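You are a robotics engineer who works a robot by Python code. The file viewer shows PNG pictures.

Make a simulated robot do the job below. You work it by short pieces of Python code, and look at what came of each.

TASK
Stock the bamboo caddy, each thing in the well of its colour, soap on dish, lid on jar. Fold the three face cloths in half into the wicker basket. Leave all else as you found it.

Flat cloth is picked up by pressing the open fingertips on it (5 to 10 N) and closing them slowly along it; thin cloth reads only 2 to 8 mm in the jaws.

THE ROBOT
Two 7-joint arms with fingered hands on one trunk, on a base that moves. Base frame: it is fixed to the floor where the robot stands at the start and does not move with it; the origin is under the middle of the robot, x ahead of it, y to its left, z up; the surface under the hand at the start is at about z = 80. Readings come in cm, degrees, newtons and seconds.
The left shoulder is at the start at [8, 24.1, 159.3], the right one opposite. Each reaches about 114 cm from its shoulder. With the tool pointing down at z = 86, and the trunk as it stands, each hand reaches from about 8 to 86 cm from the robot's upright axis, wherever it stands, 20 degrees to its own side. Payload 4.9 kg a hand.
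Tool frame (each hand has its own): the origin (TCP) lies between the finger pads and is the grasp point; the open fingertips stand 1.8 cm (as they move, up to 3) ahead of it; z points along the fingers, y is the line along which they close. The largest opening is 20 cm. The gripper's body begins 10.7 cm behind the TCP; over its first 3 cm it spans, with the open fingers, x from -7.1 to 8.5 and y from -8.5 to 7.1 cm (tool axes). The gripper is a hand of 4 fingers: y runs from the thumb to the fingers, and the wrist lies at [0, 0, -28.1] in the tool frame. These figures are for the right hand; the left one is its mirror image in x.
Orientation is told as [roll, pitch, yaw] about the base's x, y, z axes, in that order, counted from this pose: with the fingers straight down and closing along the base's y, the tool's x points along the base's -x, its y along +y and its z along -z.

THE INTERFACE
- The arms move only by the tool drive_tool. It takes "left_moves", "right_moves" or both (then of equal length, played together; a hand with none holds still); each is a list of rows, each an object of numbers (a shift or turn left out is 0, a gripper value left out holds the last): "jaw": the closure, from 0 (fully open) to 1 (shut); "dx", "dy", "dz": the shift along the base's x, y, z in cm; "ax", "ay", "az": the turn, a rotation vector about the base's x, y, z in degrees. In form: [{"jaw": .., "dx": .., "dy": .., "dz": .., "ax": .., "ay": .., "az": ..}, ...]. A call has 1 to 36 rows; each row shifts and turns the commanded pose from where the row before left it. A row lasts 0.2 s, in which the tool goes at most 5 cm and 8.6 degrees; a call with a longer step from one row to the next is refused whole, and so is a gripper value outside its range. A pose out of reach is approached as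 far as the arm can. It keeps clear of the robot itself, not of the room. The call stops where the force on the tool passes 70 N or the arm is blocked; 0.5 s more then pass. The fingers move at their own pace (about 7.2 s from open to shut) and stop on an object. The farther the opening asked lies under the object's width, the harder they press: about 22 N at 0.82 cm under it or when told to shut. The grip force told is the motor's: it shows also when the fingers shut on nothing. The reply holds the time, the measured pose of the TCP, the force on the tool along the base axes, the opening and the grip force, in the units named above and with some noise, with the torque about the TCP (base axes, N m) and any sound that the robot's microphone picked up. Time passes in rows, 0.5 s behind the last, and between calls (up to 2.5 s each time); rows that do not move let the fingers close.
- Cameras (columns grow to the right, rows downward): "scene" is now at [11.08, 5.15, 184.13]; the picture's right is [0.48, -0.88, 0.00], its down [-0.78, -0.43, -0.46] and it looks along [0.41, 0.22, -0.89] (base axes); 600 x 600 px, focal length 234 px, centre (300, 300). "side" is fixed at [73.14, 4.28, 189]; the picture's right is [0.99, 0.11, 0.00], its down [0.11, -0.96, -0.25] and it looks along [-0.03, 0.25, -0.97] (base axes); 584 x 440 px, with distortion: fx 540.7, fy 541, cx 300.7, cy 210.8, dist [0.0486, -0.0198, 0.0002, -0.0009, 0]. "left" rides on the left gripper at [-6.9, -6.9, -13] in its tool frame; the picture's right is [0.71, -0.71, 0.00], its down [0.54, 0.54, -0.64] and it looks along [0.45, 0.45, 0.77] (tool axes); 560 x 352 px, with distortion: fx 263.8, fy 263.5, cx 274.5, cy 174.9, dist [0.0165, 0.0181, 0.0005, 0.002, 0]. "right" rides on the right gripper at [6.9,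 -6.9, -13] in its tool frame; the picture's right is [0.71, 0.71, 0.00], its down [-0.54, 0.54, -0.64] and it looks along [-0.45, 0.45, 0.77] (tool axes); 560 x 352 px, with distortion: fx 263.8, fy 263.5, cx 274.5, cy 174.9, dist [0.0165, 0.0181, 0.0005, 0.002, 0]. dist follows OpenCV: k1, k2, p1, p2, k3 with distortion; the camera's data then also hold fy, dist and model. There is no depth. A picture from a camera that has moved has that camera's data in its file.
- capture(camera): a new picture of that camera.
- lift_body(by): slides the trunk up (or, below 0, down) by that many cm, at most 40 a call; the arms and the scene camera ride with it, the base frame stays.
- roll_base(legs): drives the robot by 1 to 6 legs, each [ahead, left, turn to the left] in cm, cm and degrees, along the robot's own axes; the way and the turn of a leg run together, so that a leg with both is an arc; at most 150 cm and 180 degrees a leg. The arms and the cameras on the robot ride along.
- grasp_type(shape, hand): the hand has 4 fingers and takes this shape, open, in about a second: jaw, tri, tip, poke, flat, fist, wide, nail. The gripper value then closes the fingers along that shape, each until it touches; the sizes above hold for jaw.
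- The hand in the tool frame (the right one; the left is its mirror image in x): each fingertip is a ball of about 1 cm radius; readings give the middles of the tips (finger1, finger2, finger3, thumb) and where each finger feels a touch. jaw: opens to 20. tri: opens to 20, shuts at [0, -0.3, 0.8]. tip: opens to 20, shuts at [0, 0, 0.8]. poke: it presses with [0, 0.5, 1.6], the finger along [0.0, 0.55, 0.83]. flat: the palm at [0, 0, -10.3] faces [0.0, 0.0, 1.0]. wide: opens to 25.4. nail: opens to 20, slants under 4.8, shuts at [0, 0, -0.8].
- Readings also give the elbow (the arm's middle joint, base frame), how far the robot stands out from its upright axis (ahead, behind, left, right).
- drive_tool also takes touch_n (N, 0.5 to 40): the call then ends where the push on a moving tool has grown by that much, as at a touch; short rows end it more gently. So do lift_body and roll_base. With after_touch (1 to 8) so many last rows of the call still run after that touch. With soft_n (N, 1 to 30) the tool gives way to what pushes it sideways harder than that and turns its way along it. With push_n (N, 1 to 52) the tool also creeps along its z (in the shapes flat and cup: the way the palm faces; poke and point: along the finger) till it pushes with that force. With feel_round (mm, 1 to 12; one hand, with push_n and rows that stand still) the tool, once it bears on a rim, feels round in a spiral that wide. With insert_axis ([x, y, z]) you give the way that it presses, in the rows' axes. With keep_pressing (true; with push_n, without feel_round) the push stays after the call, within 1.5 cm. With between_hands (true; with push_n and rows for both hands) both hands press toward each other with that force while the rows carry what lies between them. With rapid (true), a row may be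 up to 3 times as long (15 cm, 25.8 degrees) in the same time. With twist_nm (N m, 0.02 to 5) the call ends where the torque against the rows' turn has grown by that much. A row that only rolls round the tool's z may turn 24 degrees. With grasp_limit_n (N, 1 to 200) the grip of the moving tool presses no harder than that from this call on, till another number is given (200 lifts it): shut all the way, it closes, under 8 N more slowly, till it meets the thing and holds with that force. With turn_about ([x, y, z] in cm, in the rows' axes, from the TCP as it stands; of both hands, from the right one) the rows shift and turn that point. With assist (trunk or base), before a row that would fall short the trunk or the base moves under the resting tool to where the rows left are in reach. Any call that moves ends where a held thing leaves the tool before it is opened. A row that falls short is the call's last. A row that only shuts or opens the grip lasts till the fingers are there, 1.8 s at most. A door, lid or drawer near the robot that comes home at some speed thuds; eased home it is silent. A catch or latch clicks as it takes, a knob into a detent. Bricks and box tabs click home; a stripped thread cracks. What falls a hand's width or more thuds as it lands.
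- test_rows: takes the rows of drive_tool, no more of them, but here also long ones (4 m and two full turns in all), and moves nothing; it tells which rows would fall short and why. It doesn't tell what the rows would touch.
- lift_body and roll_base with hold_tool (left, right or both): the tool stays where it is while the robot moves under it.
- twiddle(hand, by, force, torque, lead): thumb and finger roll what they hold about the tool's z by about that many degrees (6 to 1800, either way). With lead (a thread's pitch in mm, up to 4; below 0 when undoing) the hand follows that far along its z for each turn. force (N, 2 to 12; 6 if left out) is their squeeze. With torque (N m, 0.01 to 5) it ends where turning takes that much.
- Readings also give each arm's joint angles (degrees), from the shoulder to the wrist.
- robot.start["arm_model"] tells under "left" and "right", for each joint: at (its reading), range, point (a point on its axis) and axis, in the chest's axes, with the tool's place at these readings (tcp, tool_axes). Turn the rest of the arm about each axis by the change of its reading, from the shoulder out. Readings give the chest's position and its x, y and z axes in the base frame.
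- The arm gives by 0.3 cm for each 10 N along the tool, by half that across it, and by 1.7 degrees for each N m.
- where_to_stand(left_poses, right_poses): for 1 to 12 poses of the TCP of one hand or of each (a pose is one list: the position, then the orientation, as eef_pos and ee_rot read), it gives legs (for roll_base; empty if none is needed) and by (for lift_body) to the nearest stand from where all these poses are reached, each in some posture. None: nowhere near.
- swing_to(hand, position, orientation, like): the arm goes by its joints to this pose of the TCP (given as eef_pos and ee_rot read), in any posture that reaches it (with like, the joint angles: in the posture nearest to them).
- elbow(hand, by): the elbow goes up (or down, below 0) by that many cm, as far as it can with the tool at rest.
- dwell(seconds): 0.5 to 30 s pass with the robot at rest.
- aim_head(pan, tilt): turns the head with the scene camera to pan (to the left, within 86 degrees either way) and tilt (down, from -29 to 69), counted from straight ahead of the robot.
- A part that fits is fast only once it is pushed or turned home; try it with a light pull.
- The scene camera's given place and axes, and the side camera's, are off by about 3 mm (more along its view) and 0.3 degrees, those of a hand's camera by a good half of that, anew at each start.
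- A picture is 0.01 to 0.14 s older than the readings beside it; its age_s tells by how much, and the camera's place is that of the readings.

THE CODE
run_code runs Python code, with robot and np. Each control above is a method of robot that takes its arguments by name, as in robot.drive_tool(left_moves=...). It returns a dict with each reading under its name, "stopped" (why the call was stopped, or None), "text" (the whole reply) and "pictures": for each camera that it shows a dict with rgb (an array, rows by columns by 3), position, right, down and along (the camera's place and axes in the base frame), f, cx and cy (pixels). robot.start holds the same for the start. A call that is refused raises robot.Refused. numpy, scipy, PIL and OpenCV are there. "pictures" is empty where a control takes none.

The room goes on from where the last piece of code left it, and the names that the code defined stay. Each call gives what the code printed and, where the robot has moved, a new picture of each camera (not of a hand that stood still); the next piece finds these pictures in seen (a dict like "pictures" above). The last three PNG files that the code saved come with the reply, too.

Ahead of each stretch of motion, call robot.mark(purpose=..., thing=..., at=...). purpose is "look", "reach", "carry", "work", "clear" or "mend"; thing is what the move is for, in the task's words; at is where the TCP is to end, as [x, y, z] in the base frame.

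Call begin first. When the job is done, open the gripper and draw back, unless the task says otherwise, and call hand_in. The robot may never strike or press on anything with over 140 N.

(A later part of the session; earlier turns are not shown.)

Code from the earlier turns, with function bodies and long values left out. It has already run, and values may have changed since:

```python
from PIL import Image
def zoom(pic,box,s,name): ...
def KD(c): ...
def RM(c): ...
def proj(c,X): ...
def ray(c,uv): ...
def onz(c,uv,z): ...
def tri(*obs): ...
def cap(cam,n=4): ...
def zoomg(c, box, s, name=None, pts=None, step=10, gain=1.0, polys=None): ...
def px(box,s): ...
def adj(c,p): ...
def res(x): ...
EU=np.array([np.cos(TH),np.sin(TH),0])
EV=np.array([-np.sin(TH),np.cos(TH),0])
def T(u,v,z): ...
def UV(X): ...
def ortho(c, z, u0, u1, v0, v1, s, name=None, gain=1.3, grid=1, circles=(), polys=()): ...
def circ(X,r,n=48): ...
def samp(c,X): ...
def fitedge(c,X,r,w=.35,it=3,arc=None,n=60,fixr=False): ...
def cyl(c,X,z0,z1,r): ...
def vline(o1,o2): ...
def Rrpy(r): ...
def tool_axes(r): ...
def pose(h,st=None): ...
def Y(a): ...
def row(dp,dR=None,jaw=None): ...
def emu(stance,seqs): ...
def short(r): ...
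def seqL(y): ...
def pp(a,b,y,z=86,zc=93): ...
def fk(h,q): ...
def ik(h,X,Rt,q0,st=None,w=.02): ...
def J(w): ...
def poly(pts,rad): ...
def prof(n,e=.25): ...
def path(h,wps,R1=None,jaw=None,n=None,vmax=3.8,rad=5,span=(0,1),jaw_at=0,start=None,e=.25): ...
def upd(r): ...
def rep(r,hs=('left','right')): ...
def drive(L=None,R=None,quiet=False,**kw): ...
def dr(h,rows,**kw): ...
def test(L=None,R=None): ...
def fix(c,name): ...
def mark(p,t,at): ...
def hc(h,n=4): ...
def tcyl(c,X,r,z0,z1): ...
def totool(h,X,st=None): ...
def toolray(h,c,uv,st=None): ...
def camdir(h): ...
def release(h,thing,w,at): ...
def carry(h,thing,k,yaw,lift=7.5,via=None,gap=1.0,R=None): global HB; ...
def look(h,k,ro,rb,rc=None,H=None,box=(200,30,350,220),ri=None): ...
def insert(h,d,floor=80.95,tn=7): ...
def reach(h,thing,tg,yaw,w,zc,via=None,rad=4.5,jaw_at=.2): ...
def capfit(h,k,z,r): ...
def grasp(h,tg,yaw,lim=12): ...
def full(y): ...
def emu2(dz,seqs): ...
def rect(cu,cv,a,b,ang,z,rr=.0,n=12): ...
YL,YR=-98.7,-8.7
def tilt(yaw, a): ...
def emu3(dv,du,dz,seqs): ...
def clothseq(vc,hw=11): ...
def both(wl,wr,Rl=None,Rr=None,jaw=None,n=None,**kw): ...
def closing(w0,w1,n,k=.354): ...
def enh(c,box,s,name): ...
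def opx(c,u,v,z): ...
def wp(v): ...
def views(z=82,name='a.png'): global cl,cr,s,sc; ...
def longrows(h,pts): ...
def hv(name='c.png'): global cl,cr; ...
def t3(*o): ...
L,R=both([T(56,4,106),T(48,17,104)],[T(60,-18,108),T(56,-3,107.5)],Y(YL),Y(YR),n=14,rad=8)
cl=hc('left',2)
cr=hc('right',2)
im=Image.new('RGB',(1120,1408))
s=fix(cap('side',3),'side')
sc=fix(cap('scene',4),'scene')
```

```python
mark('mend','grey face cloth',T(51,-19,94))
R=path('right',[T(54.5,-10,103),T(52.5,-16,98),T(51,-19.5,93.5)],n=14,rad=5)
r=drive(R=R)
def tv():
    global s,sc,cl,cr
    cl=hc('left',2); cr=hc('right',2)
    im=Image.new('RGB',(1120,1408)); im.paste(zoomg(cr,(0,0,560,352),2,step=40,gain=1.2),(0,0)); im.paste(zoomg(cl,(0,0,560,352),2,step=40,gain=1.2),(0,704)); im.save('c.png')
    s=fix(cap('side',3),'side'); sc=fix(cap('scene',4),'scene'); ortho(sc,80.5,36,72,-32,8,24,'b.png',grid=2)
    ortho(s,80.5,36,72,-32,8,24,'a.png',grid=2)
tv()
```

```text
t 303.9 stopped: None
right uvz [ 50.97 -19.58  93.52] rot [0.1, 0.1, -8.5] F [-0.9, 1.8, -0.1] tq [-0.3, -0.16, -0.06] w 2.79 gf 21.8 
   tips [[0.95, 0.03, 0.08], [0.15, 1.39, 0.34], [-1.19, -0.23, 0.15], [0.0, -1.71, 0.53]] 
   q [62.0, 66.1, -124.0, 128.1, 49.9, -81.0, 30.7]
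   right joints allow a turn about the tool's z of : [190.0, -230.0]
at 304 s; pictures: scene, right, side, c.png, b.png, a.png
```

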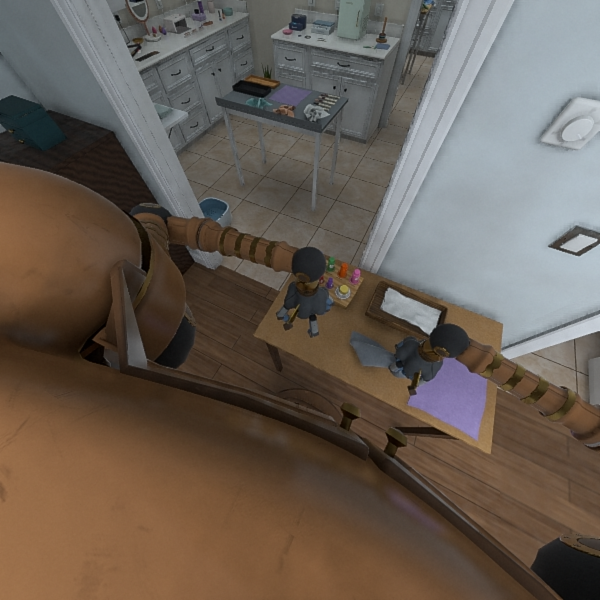

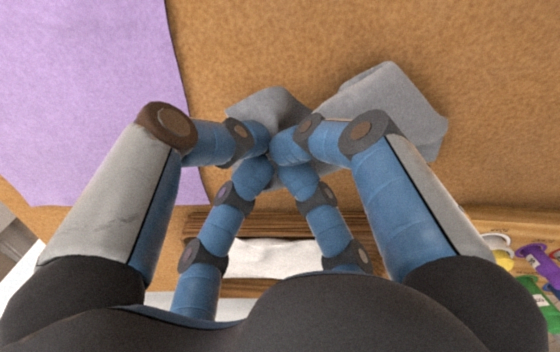

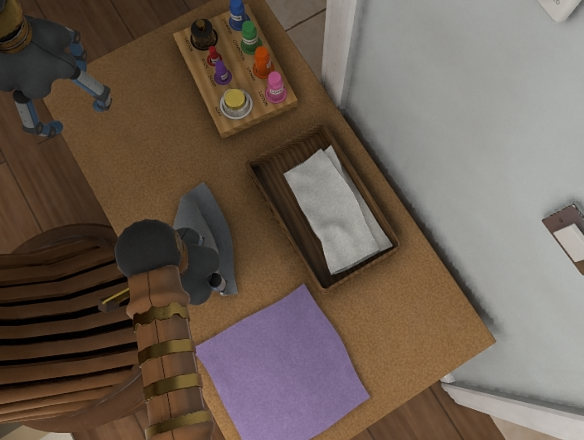

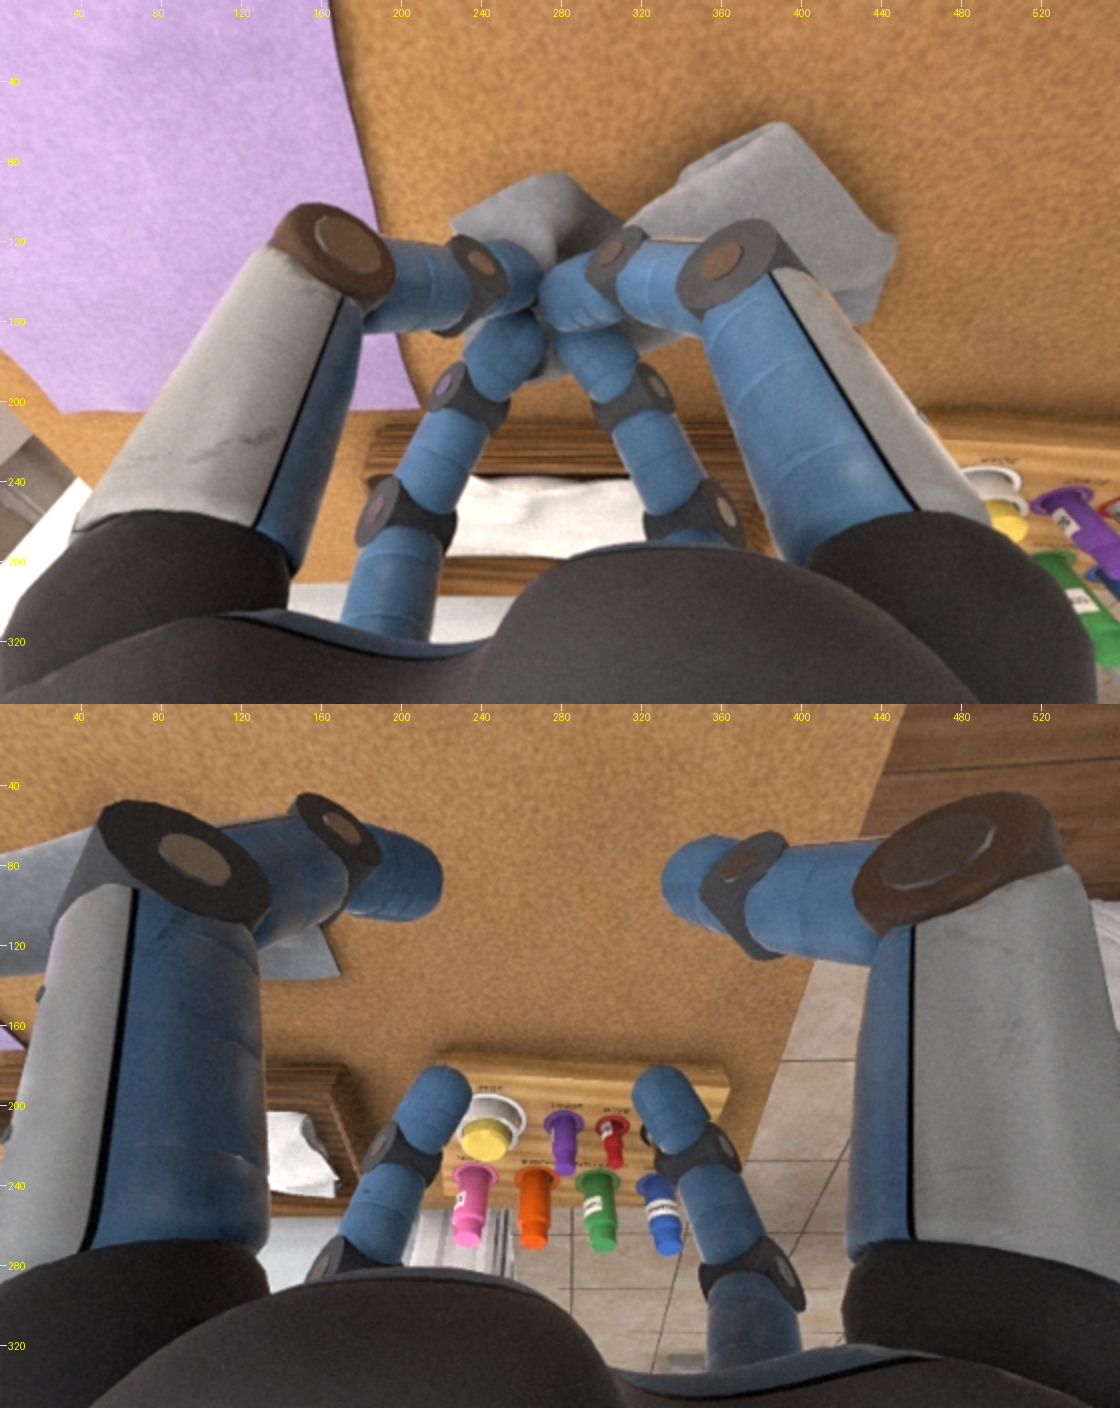

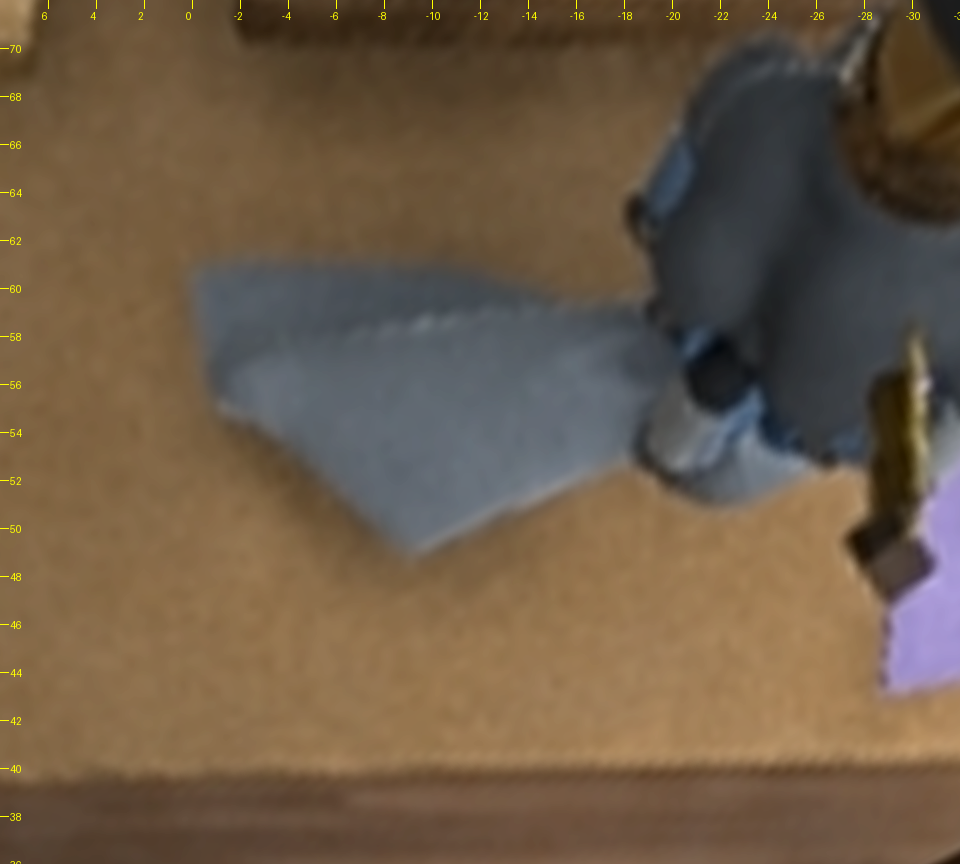

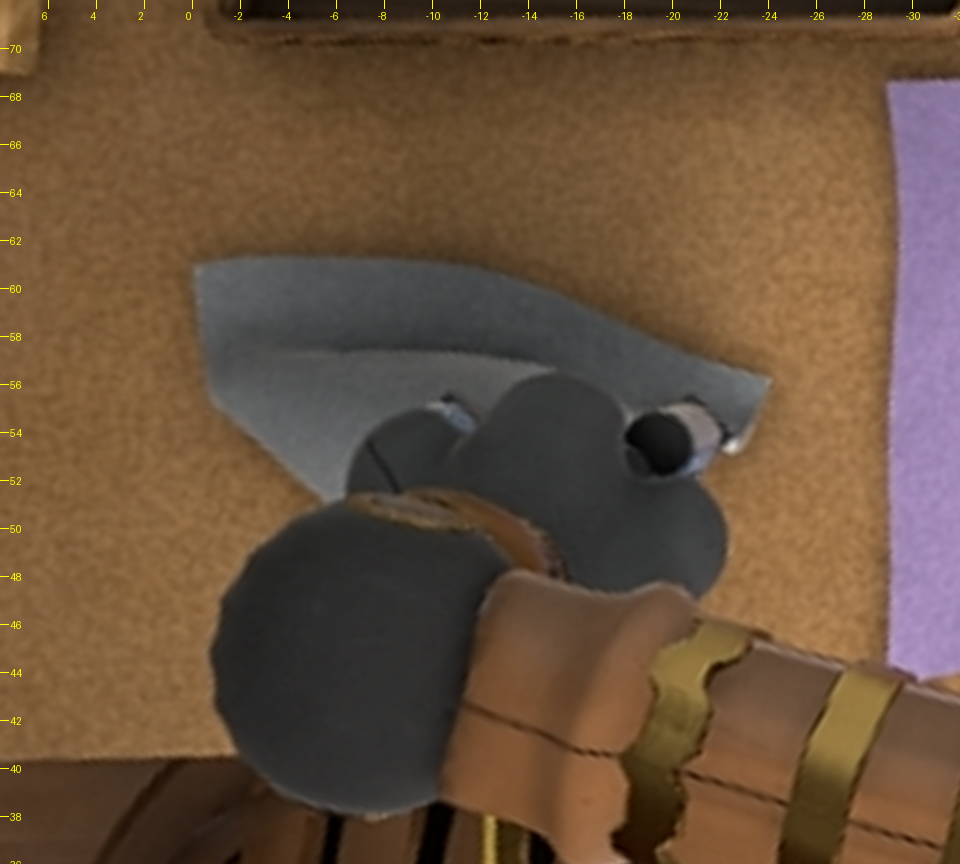

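```python
def opx2(c,u,v,z=80.5): return proj(c,T(u,v,z))[0]
t3((cr,(388,60)),(sc,opx2(sc,48.8,-9.2)))
t3((cr,(446,120)),(sc,opx2(sc,55.2,-1.2)),(s,opx2(s,55.4,-0.8)))
t3((cr,(436,160)),(sc,opx2(sc,61,0)),(s,opx2(s,60.9,0)),(cl,(169,137)))
t3((cr,(312,113)),(sc,opx2(sc,52.6,-18.3)))
cr=hc('right',6); zoomg(cr,(280,40,470,190),6,'c.png',gain=1.4)
sc=fix(cap('scene',10),'scene'); zoomg(sc,(340,320,420,385),12,'b.png',gain=1.5)
```

```text
[48.8 -9.1 80.9] [array([ 0.1, -1.1]), array([ 0.1, -0.2])]
[55.3 -1.  80.7] [array([-0.2,  0.3]), array([-0.3, -0.4]), array([-0.3,  1. ])]
[60.8 -0.  80.7] [array([-1. ,  1.5]), array([-0. ,  0.2]), array([-0.4, -0.1]), array([ 0.4, -0.7])]
[ 50.2 -16.7  88.2] [array([ 1.7, -4.6]), array([ 0.7, -0.7])]
at 304 s; pictures: c.png, b.png
```

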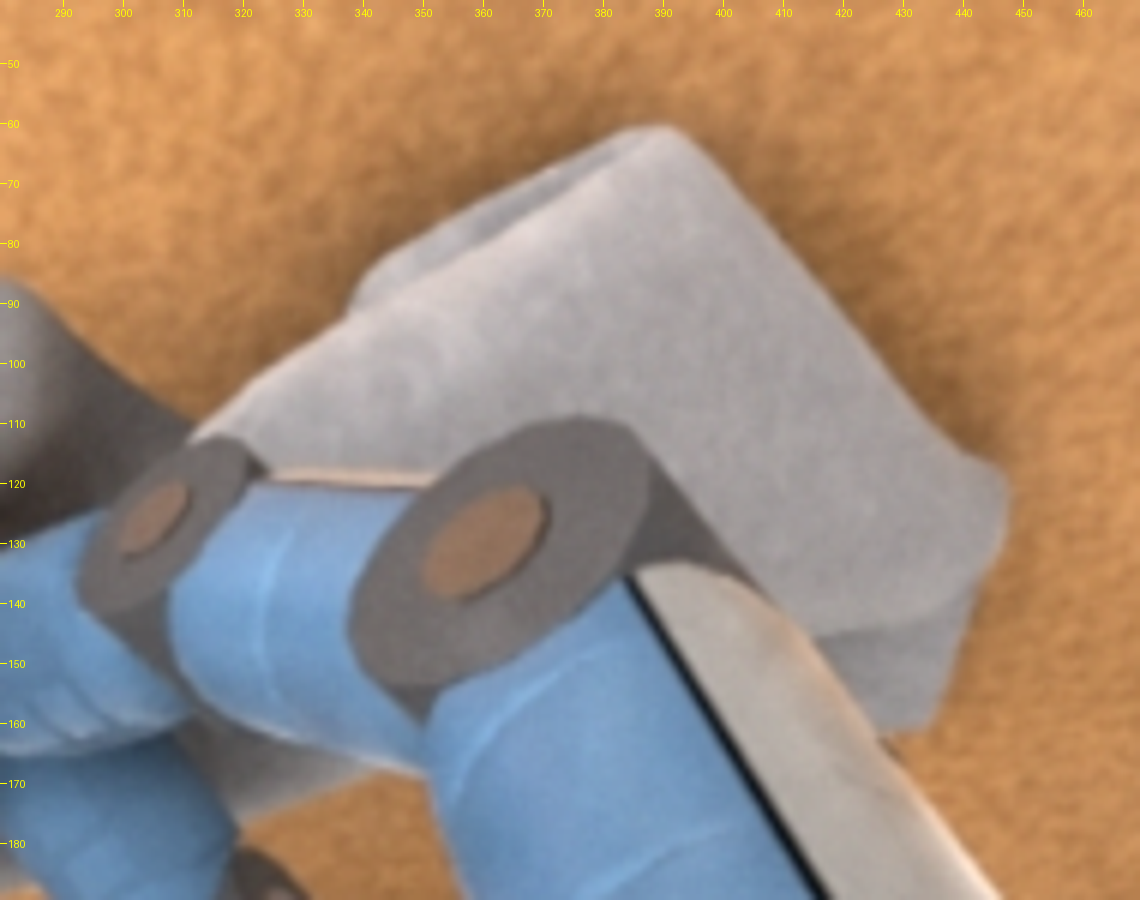

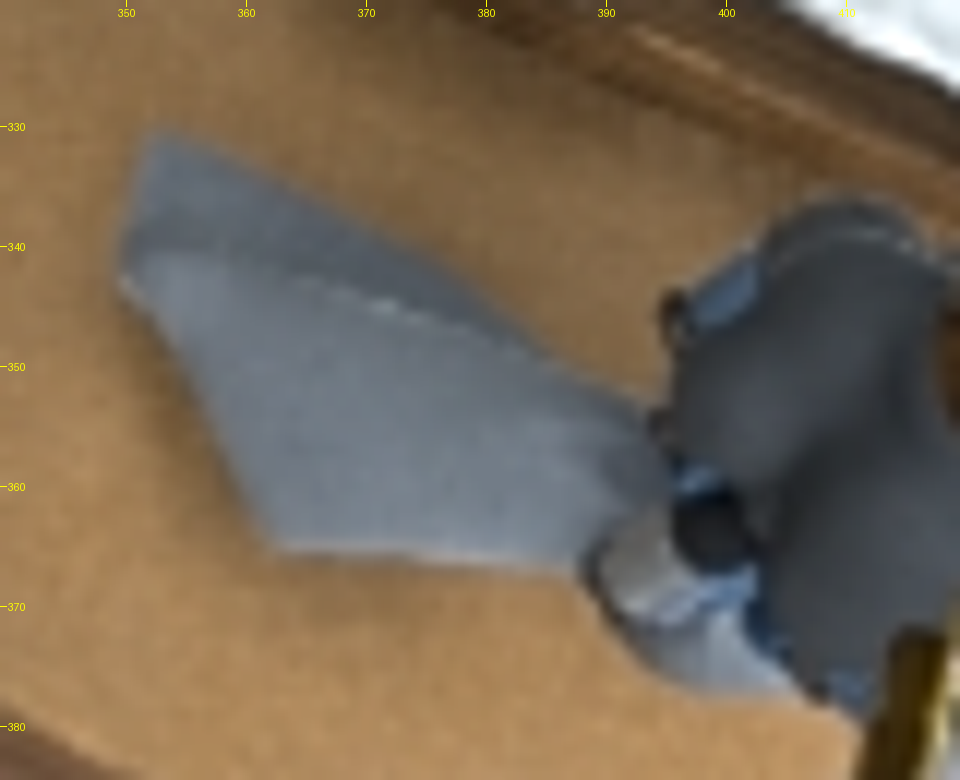

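```python
mark('mend','grey face cloth',T(42,-20,85))
R=path('right',[T(46,-20.5,91),T(41.5,-20.5,85)],n=10,rad=4)
print(test(R=R), test(R=R+[row(-EU*3),row(-EU*3)]))
r=drive(R=R)
tv()
```

```text
ok ['right: row 12 (row 12: joint 3 at its end (1 is at the shoulder); short by 1.5 cm and 0.0 degrees; another posture of the arm reaches the']
t 306.4 stopped: None
right uvz [ 41.52 -20.46  85.06] rot [0.1, 0.1, -8.5] F [-1.3, 0.9, 1.2] tq [-0.11, -0.25, -0.12] w 2.79 gf 21.8 
   tips [[0.95, 0.03, 0.08], [0.15, 1.39, 0.34], [-1.25, -0.16, 0.25], [0.0, -1.71, 0.53]] 
   q [68.7, 61.8, -141.3, 128.0, 34.5, -75.3, 34.9]
   right joints allow a turn about the tool's z of : [170.0, -220.0]
at 306 s; pictures: scene, right, side, c.png, b.png, a.png
```

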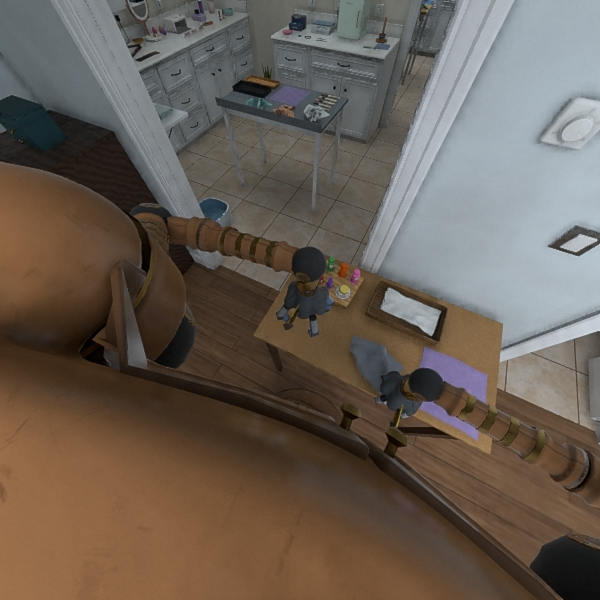

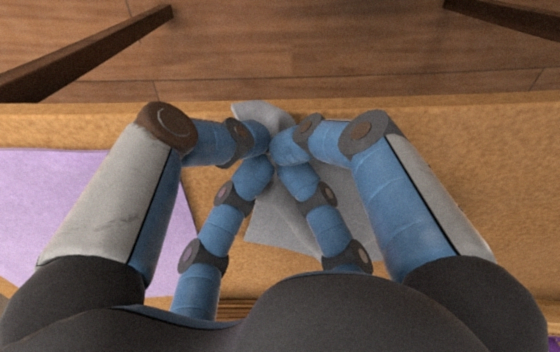

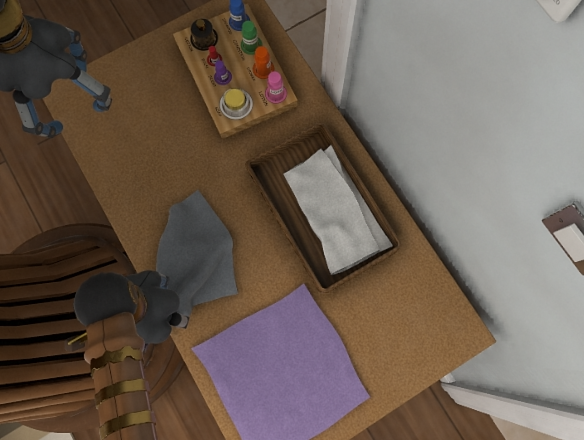

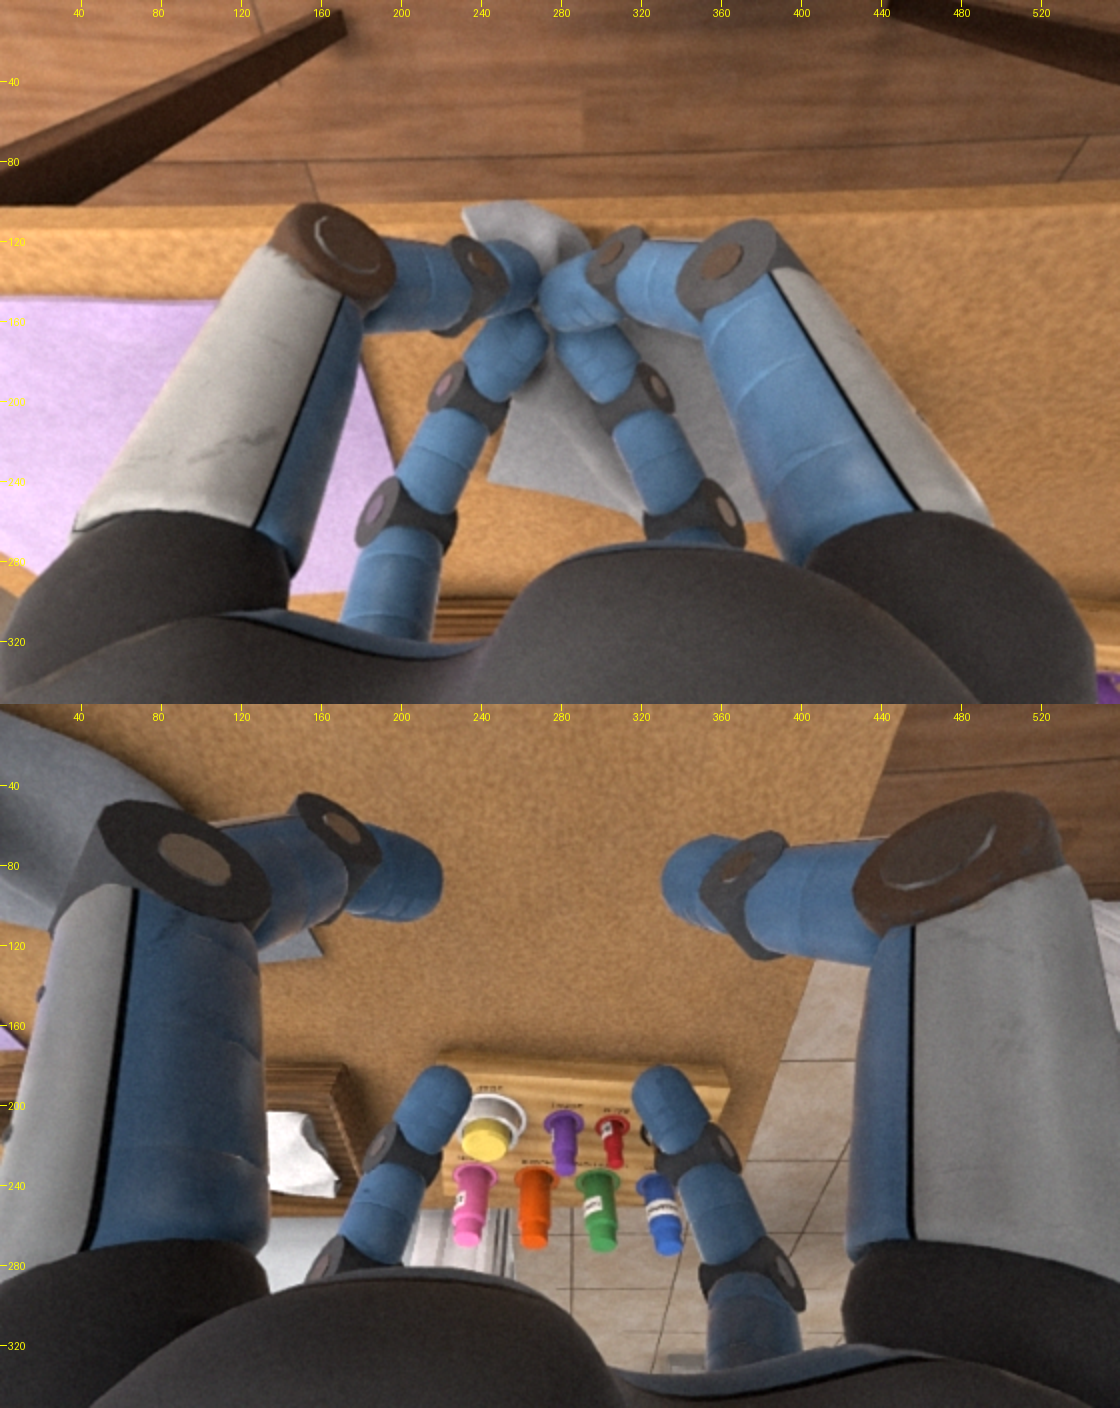

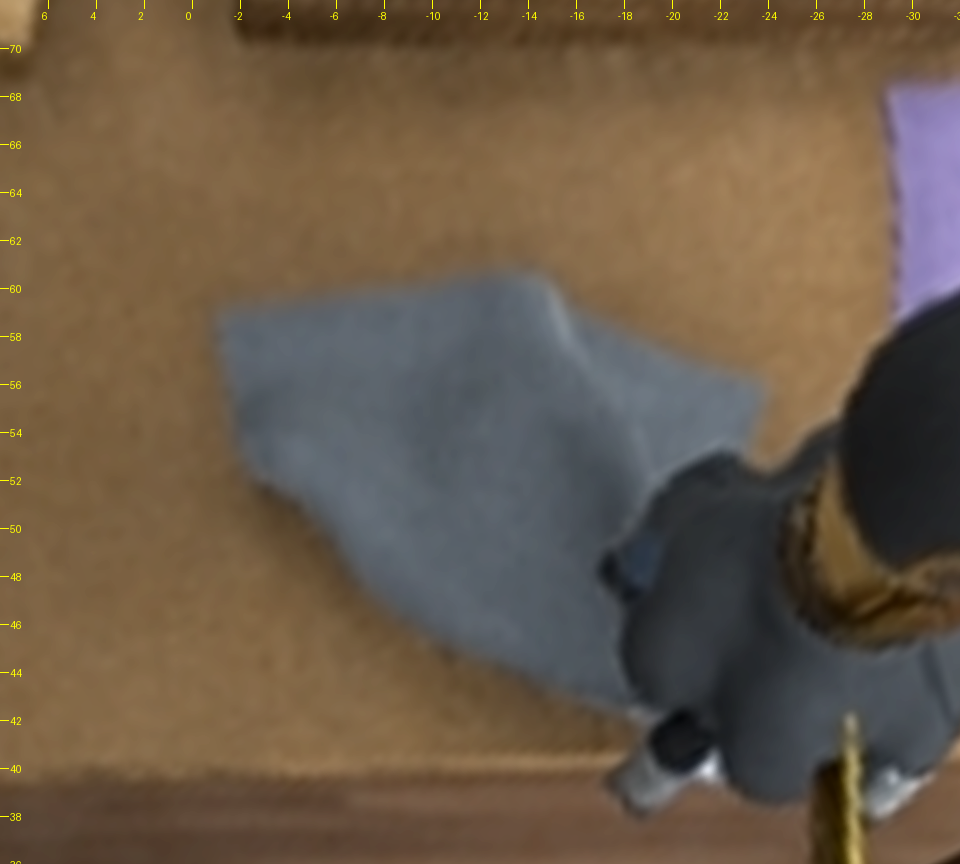

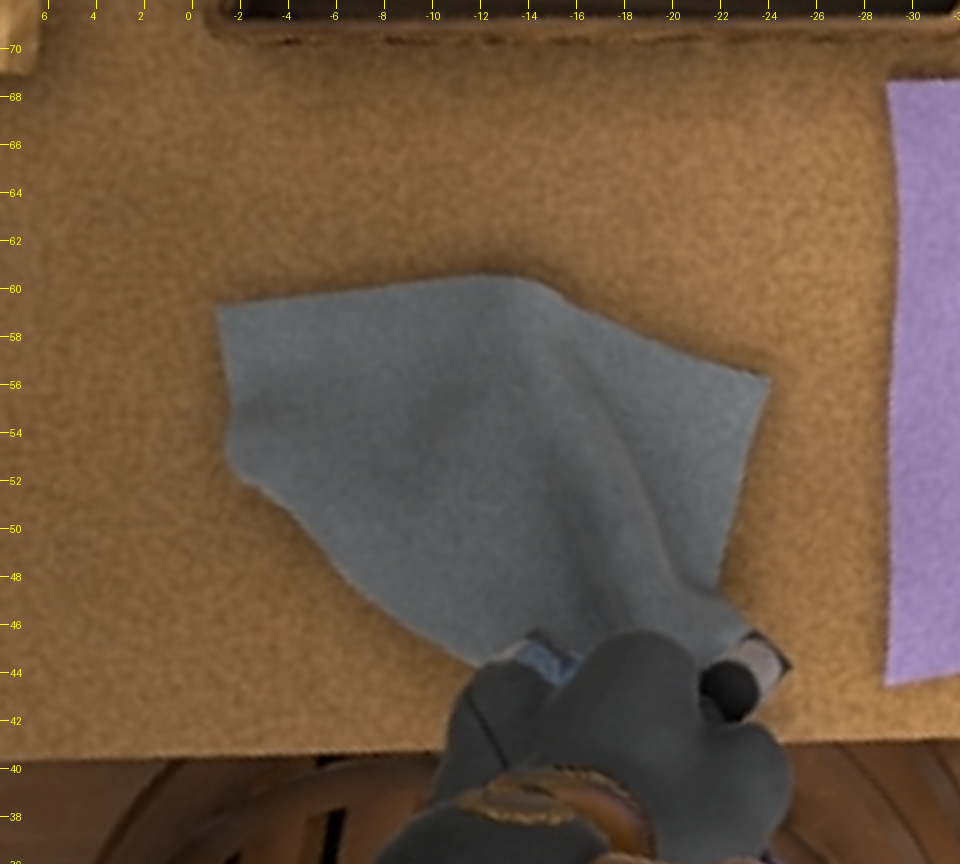

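```python
mark('mend','grey face cloth',T(60.6,-6.5,82.3))
L=path('left',[T(57,-3,92),T(60.6,-6.5,86),T(60.6,-6.5,82.6)],Y(YL),jaw=J(9),rad=5,n=14)
print(test(L=L))
r=drive(L=L)
cl=hc('left',3); ortho(cl,80.5,50,70,-17,3,40,'a.png',grid=1)
```

```text
ok
t 310.3 stopped: None
left uvz [60.59 -6.44 82.64] rot [0.0, 0.0, -98.7] F [-0.6, -1.1, 0.0] tq [0.19, -0.17, 0.05] w 9.09 gf 0.0 
   tips [[-5.47, 0.0, 0.82], [0.02, 5.55, 0.78], [5.5, 0.03, 0.68], [-0.05, -5.48, 0.82]] 
   q [22.0, 49.5, -104.6, 90.9, 48.3, -79.5, 34.0]
   left joints allow a turn about the tool's z of : [220.0, -170.0]
at 310 s; pictures: scene, left, side, a.png
```

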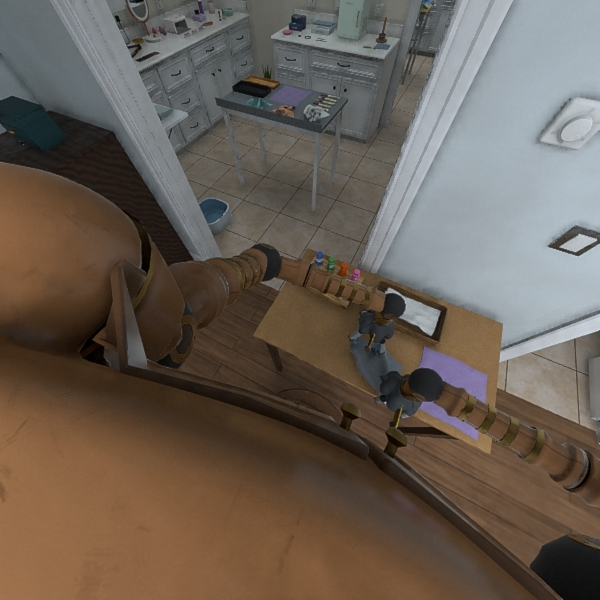

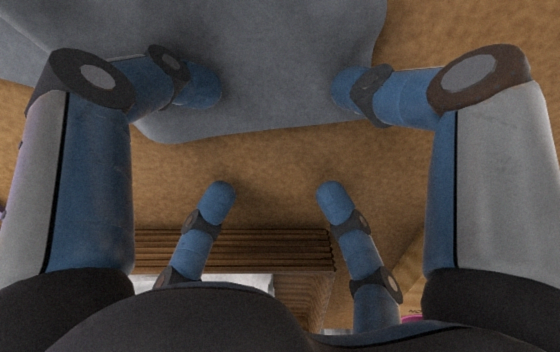

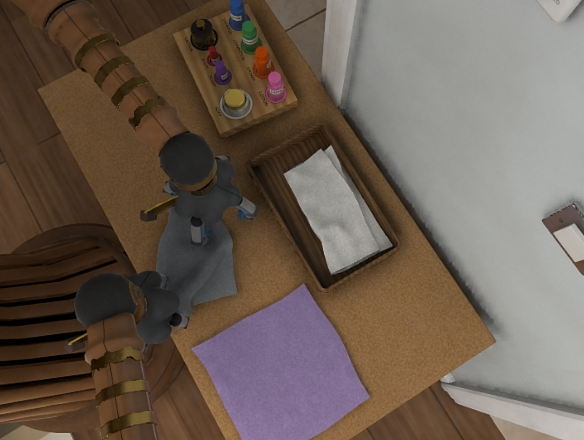

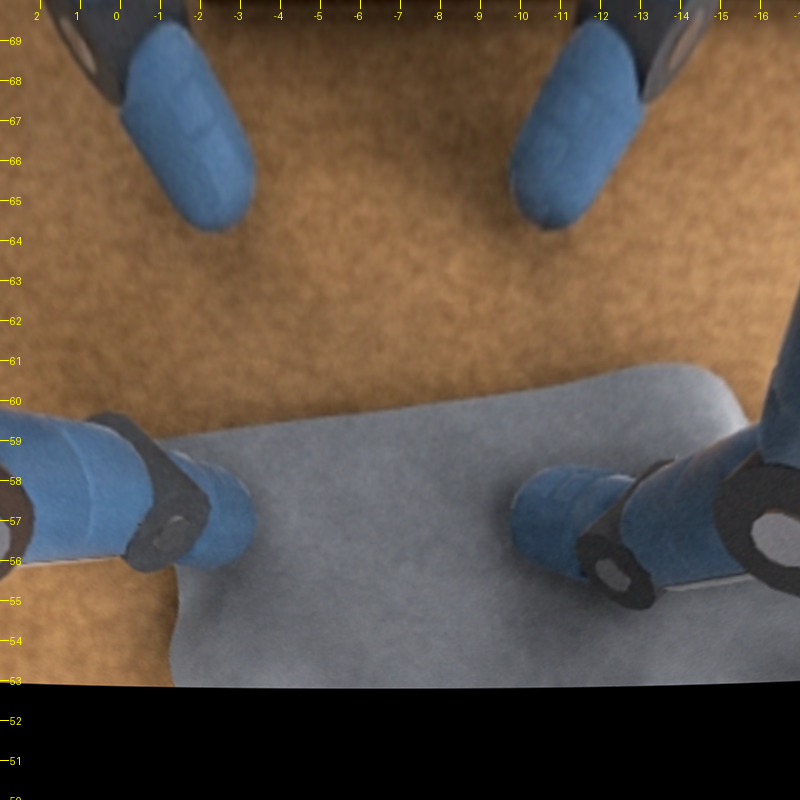

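```python
mark('mend','grey face cloth',T(58,-9.1,82))
r=drive(L=[row([0,0,-.25])]+[{}]*7,push_n=8)
def cop(r,h):
    F=np.array(r[h+'_contact_force']); tq=np.array(r[h+'_wrist_torque']); rr=np.array([-tq[1],tq[0],0])/F[2]*100
    return UV(rr)[:2].round(1)
print('cop',cop(r,'left'))
def closing1(w0,w1,n,d):
    ws=np.linspace(w0,w1,n+1)
    return [row(d*(ws[i]-ws[i+1]),None,J(ws[i+1])) for i in range(n)]
L=closing1(9,1.6,15,-.34*EU-.3*EV)+[{'jaw':1.0}]*3
r=drive(L=L,push_n=8)
hv()
s=fix(cap('side',3),'side'); ortho(s,80.5,36,72,-32,8,24,'a.png',grid=2)
```

```text
t 312.2 stopped: None
left uvz [60.62 -6.48 82.08] rot [-0.4, -0.5, -98.8] F [-1.8, -0.3, 9.5] tq [-0.3, 0.08, 0.02] w 8.91 gf 0.1 
   tips [[-5.47, 0.0, 0.82], [0.02, 5.55, 0.78], [5.5, 0.03, 0.68], [-0.05, -5.48, 0.82]] 
   q [21.7, 49.1, -104.2, 89.5, 48.8, -79.0, 33.0]
   left_mean force : [-1.46, -0.46, 7.21]
   right_mean force : [-1.27, 0.92, 1.25]
   left joints allow a turn about the tool's z of : [220.0, -170.0]
cop [-2.5 -2. ]
t 316.3 stopped: None
left uvz [58.29 -8.46 81.67] rot [-0.2, 0.3, -98.8] F [0.3, 7.5, 9.9] tq [0.02, 0.11, -0.15] w 3.04 gf 22.1 
   tips [[-1.01, 0.11, 0.11], [0.01, 1.12, 0.12], [0.9, 0.12, 0.06], [-0.01, -1.74, 0.28]] 
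   q [19.5, 47.6, -104.3, 90.4, 46.3, -80.1, 36.3]
   left_mean force : [0.15, 7.81, 9.53]
   right_mean force : [-1.33, 0.8, 1.21]
   left joints allow a turn about the tool's z of : [230.0, -170.0]
at 316 s; pictures: scene, left, side, c.png, a.png
```

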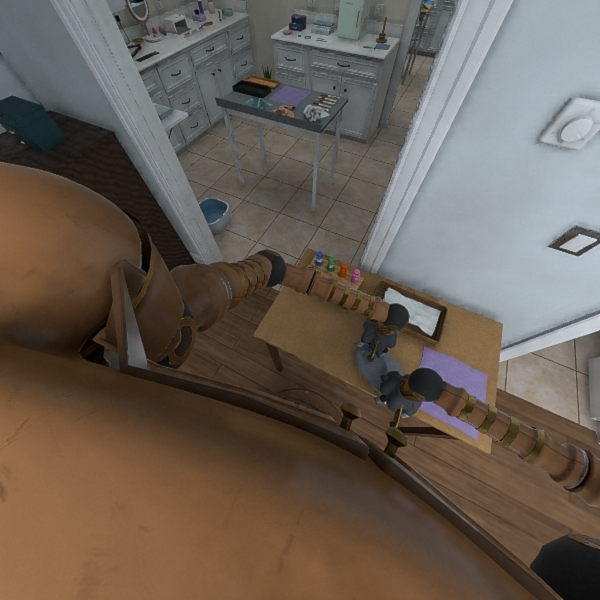

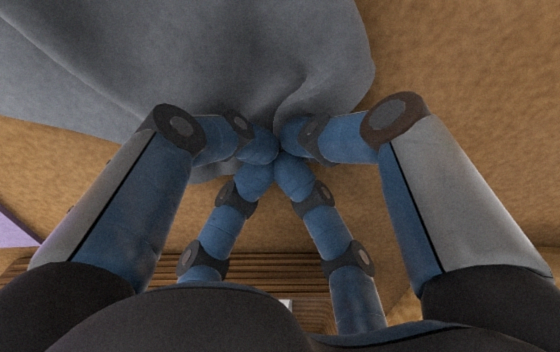

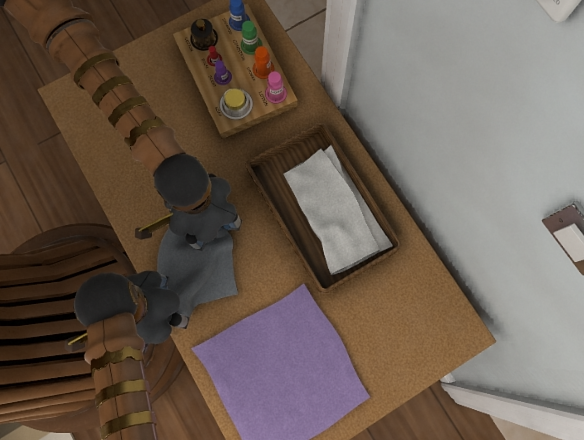

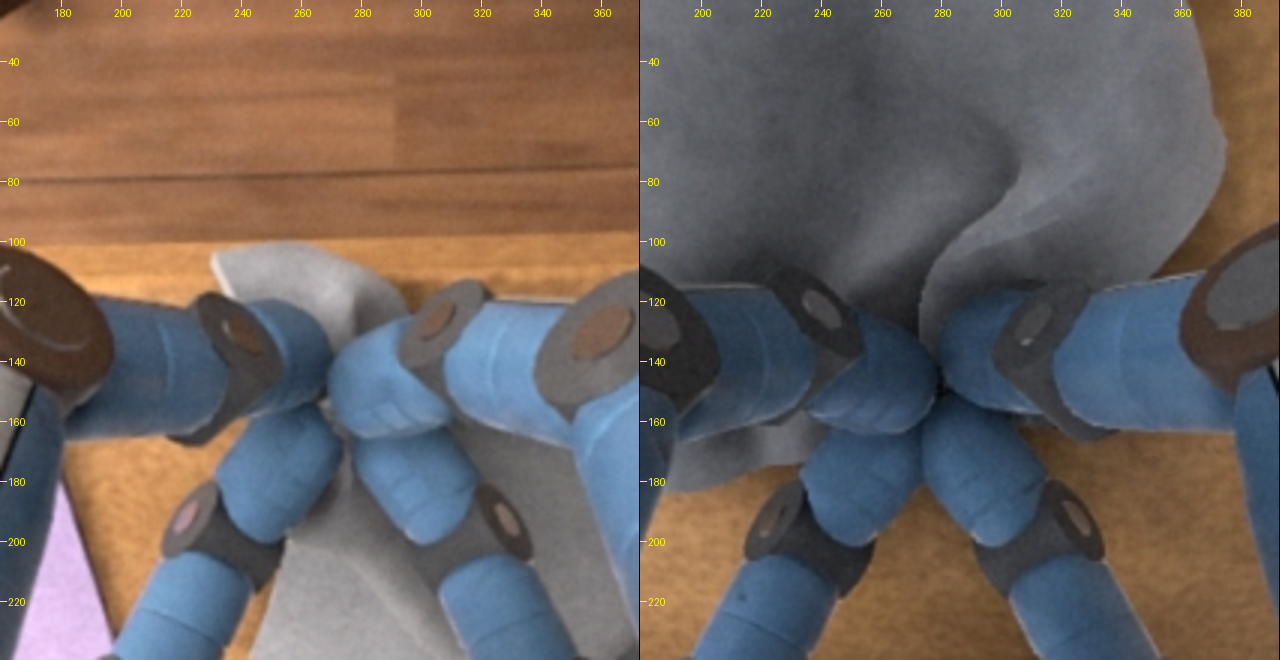

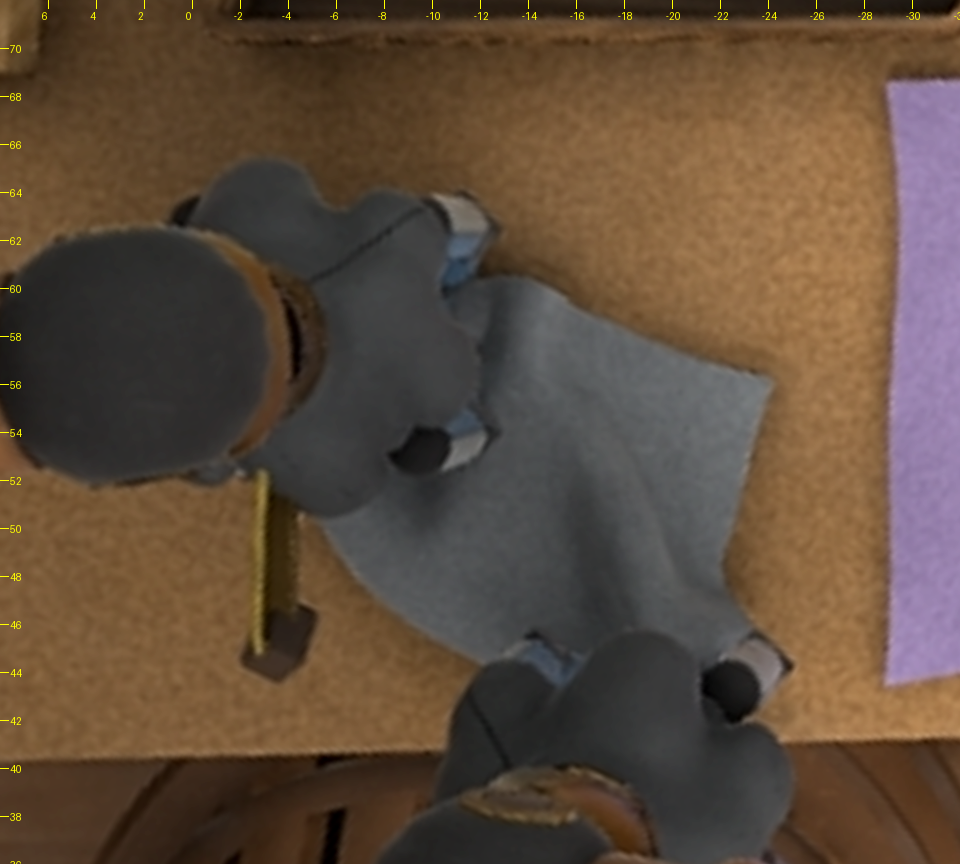

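```python
mark('mend','grey face cloth',T(60,-8,90))
L,R=both([T(58.3,-8.7,85),T(60.0,-8.0,90)],[T(41.6,-20.5,86),T(43.4,-19.8,90)],Y(YL),Y(YR),n=11,rad=2)
r=drive(L=L,R=R)
hv()
sc=fix(cap('scene',6),'scene'); zoomg(sc,(330,300,450,420),8,'b.png',gain=1.5)
```

```text
t 319.0 stopped: None
left uvz [59.74 -8.26 89.6 ] rot [0.1, -0.4, -98.8] F [2.1, 0.0, 0.4] tq [-0.04, 0.35, -0.16] w 2.46 gf 22.4 
   tips [[-0.99, -0.03, 0.21], [0.0, 0.94, 0.23], [0.88, -0.05, 0.02], [-0.01, -1.68, 0.44]] 
   q [21.2, 51.8, -100.6, 98.2, 50.7, -86.4, 37.5]
right uvz [ 43.46 -19.81  89.96] rot [0.0, -0.2, -9.0] F [-3.1, -0.6, -1.8] tq [0.1, -0.6, -0.1] w 2.79 gf 22.1 
   tips [[0.95, 0.03, 0.08], [0.41, 1.35, 0.26], [-1.22, -0.18, 0.23], [0.0, -1.71, 0.53]] 
   q [66.9, 63.4, -135.4, 132.3, 39.2, -80.4, 35.8]
   left joints allow a turn about the tool's z of : [230.0, -170.0]
   right joints allow a turn about the tool's z of : [170.0, -230.0]
at 319 s; pictures: scene, right, left, side, c.png, b.png
```

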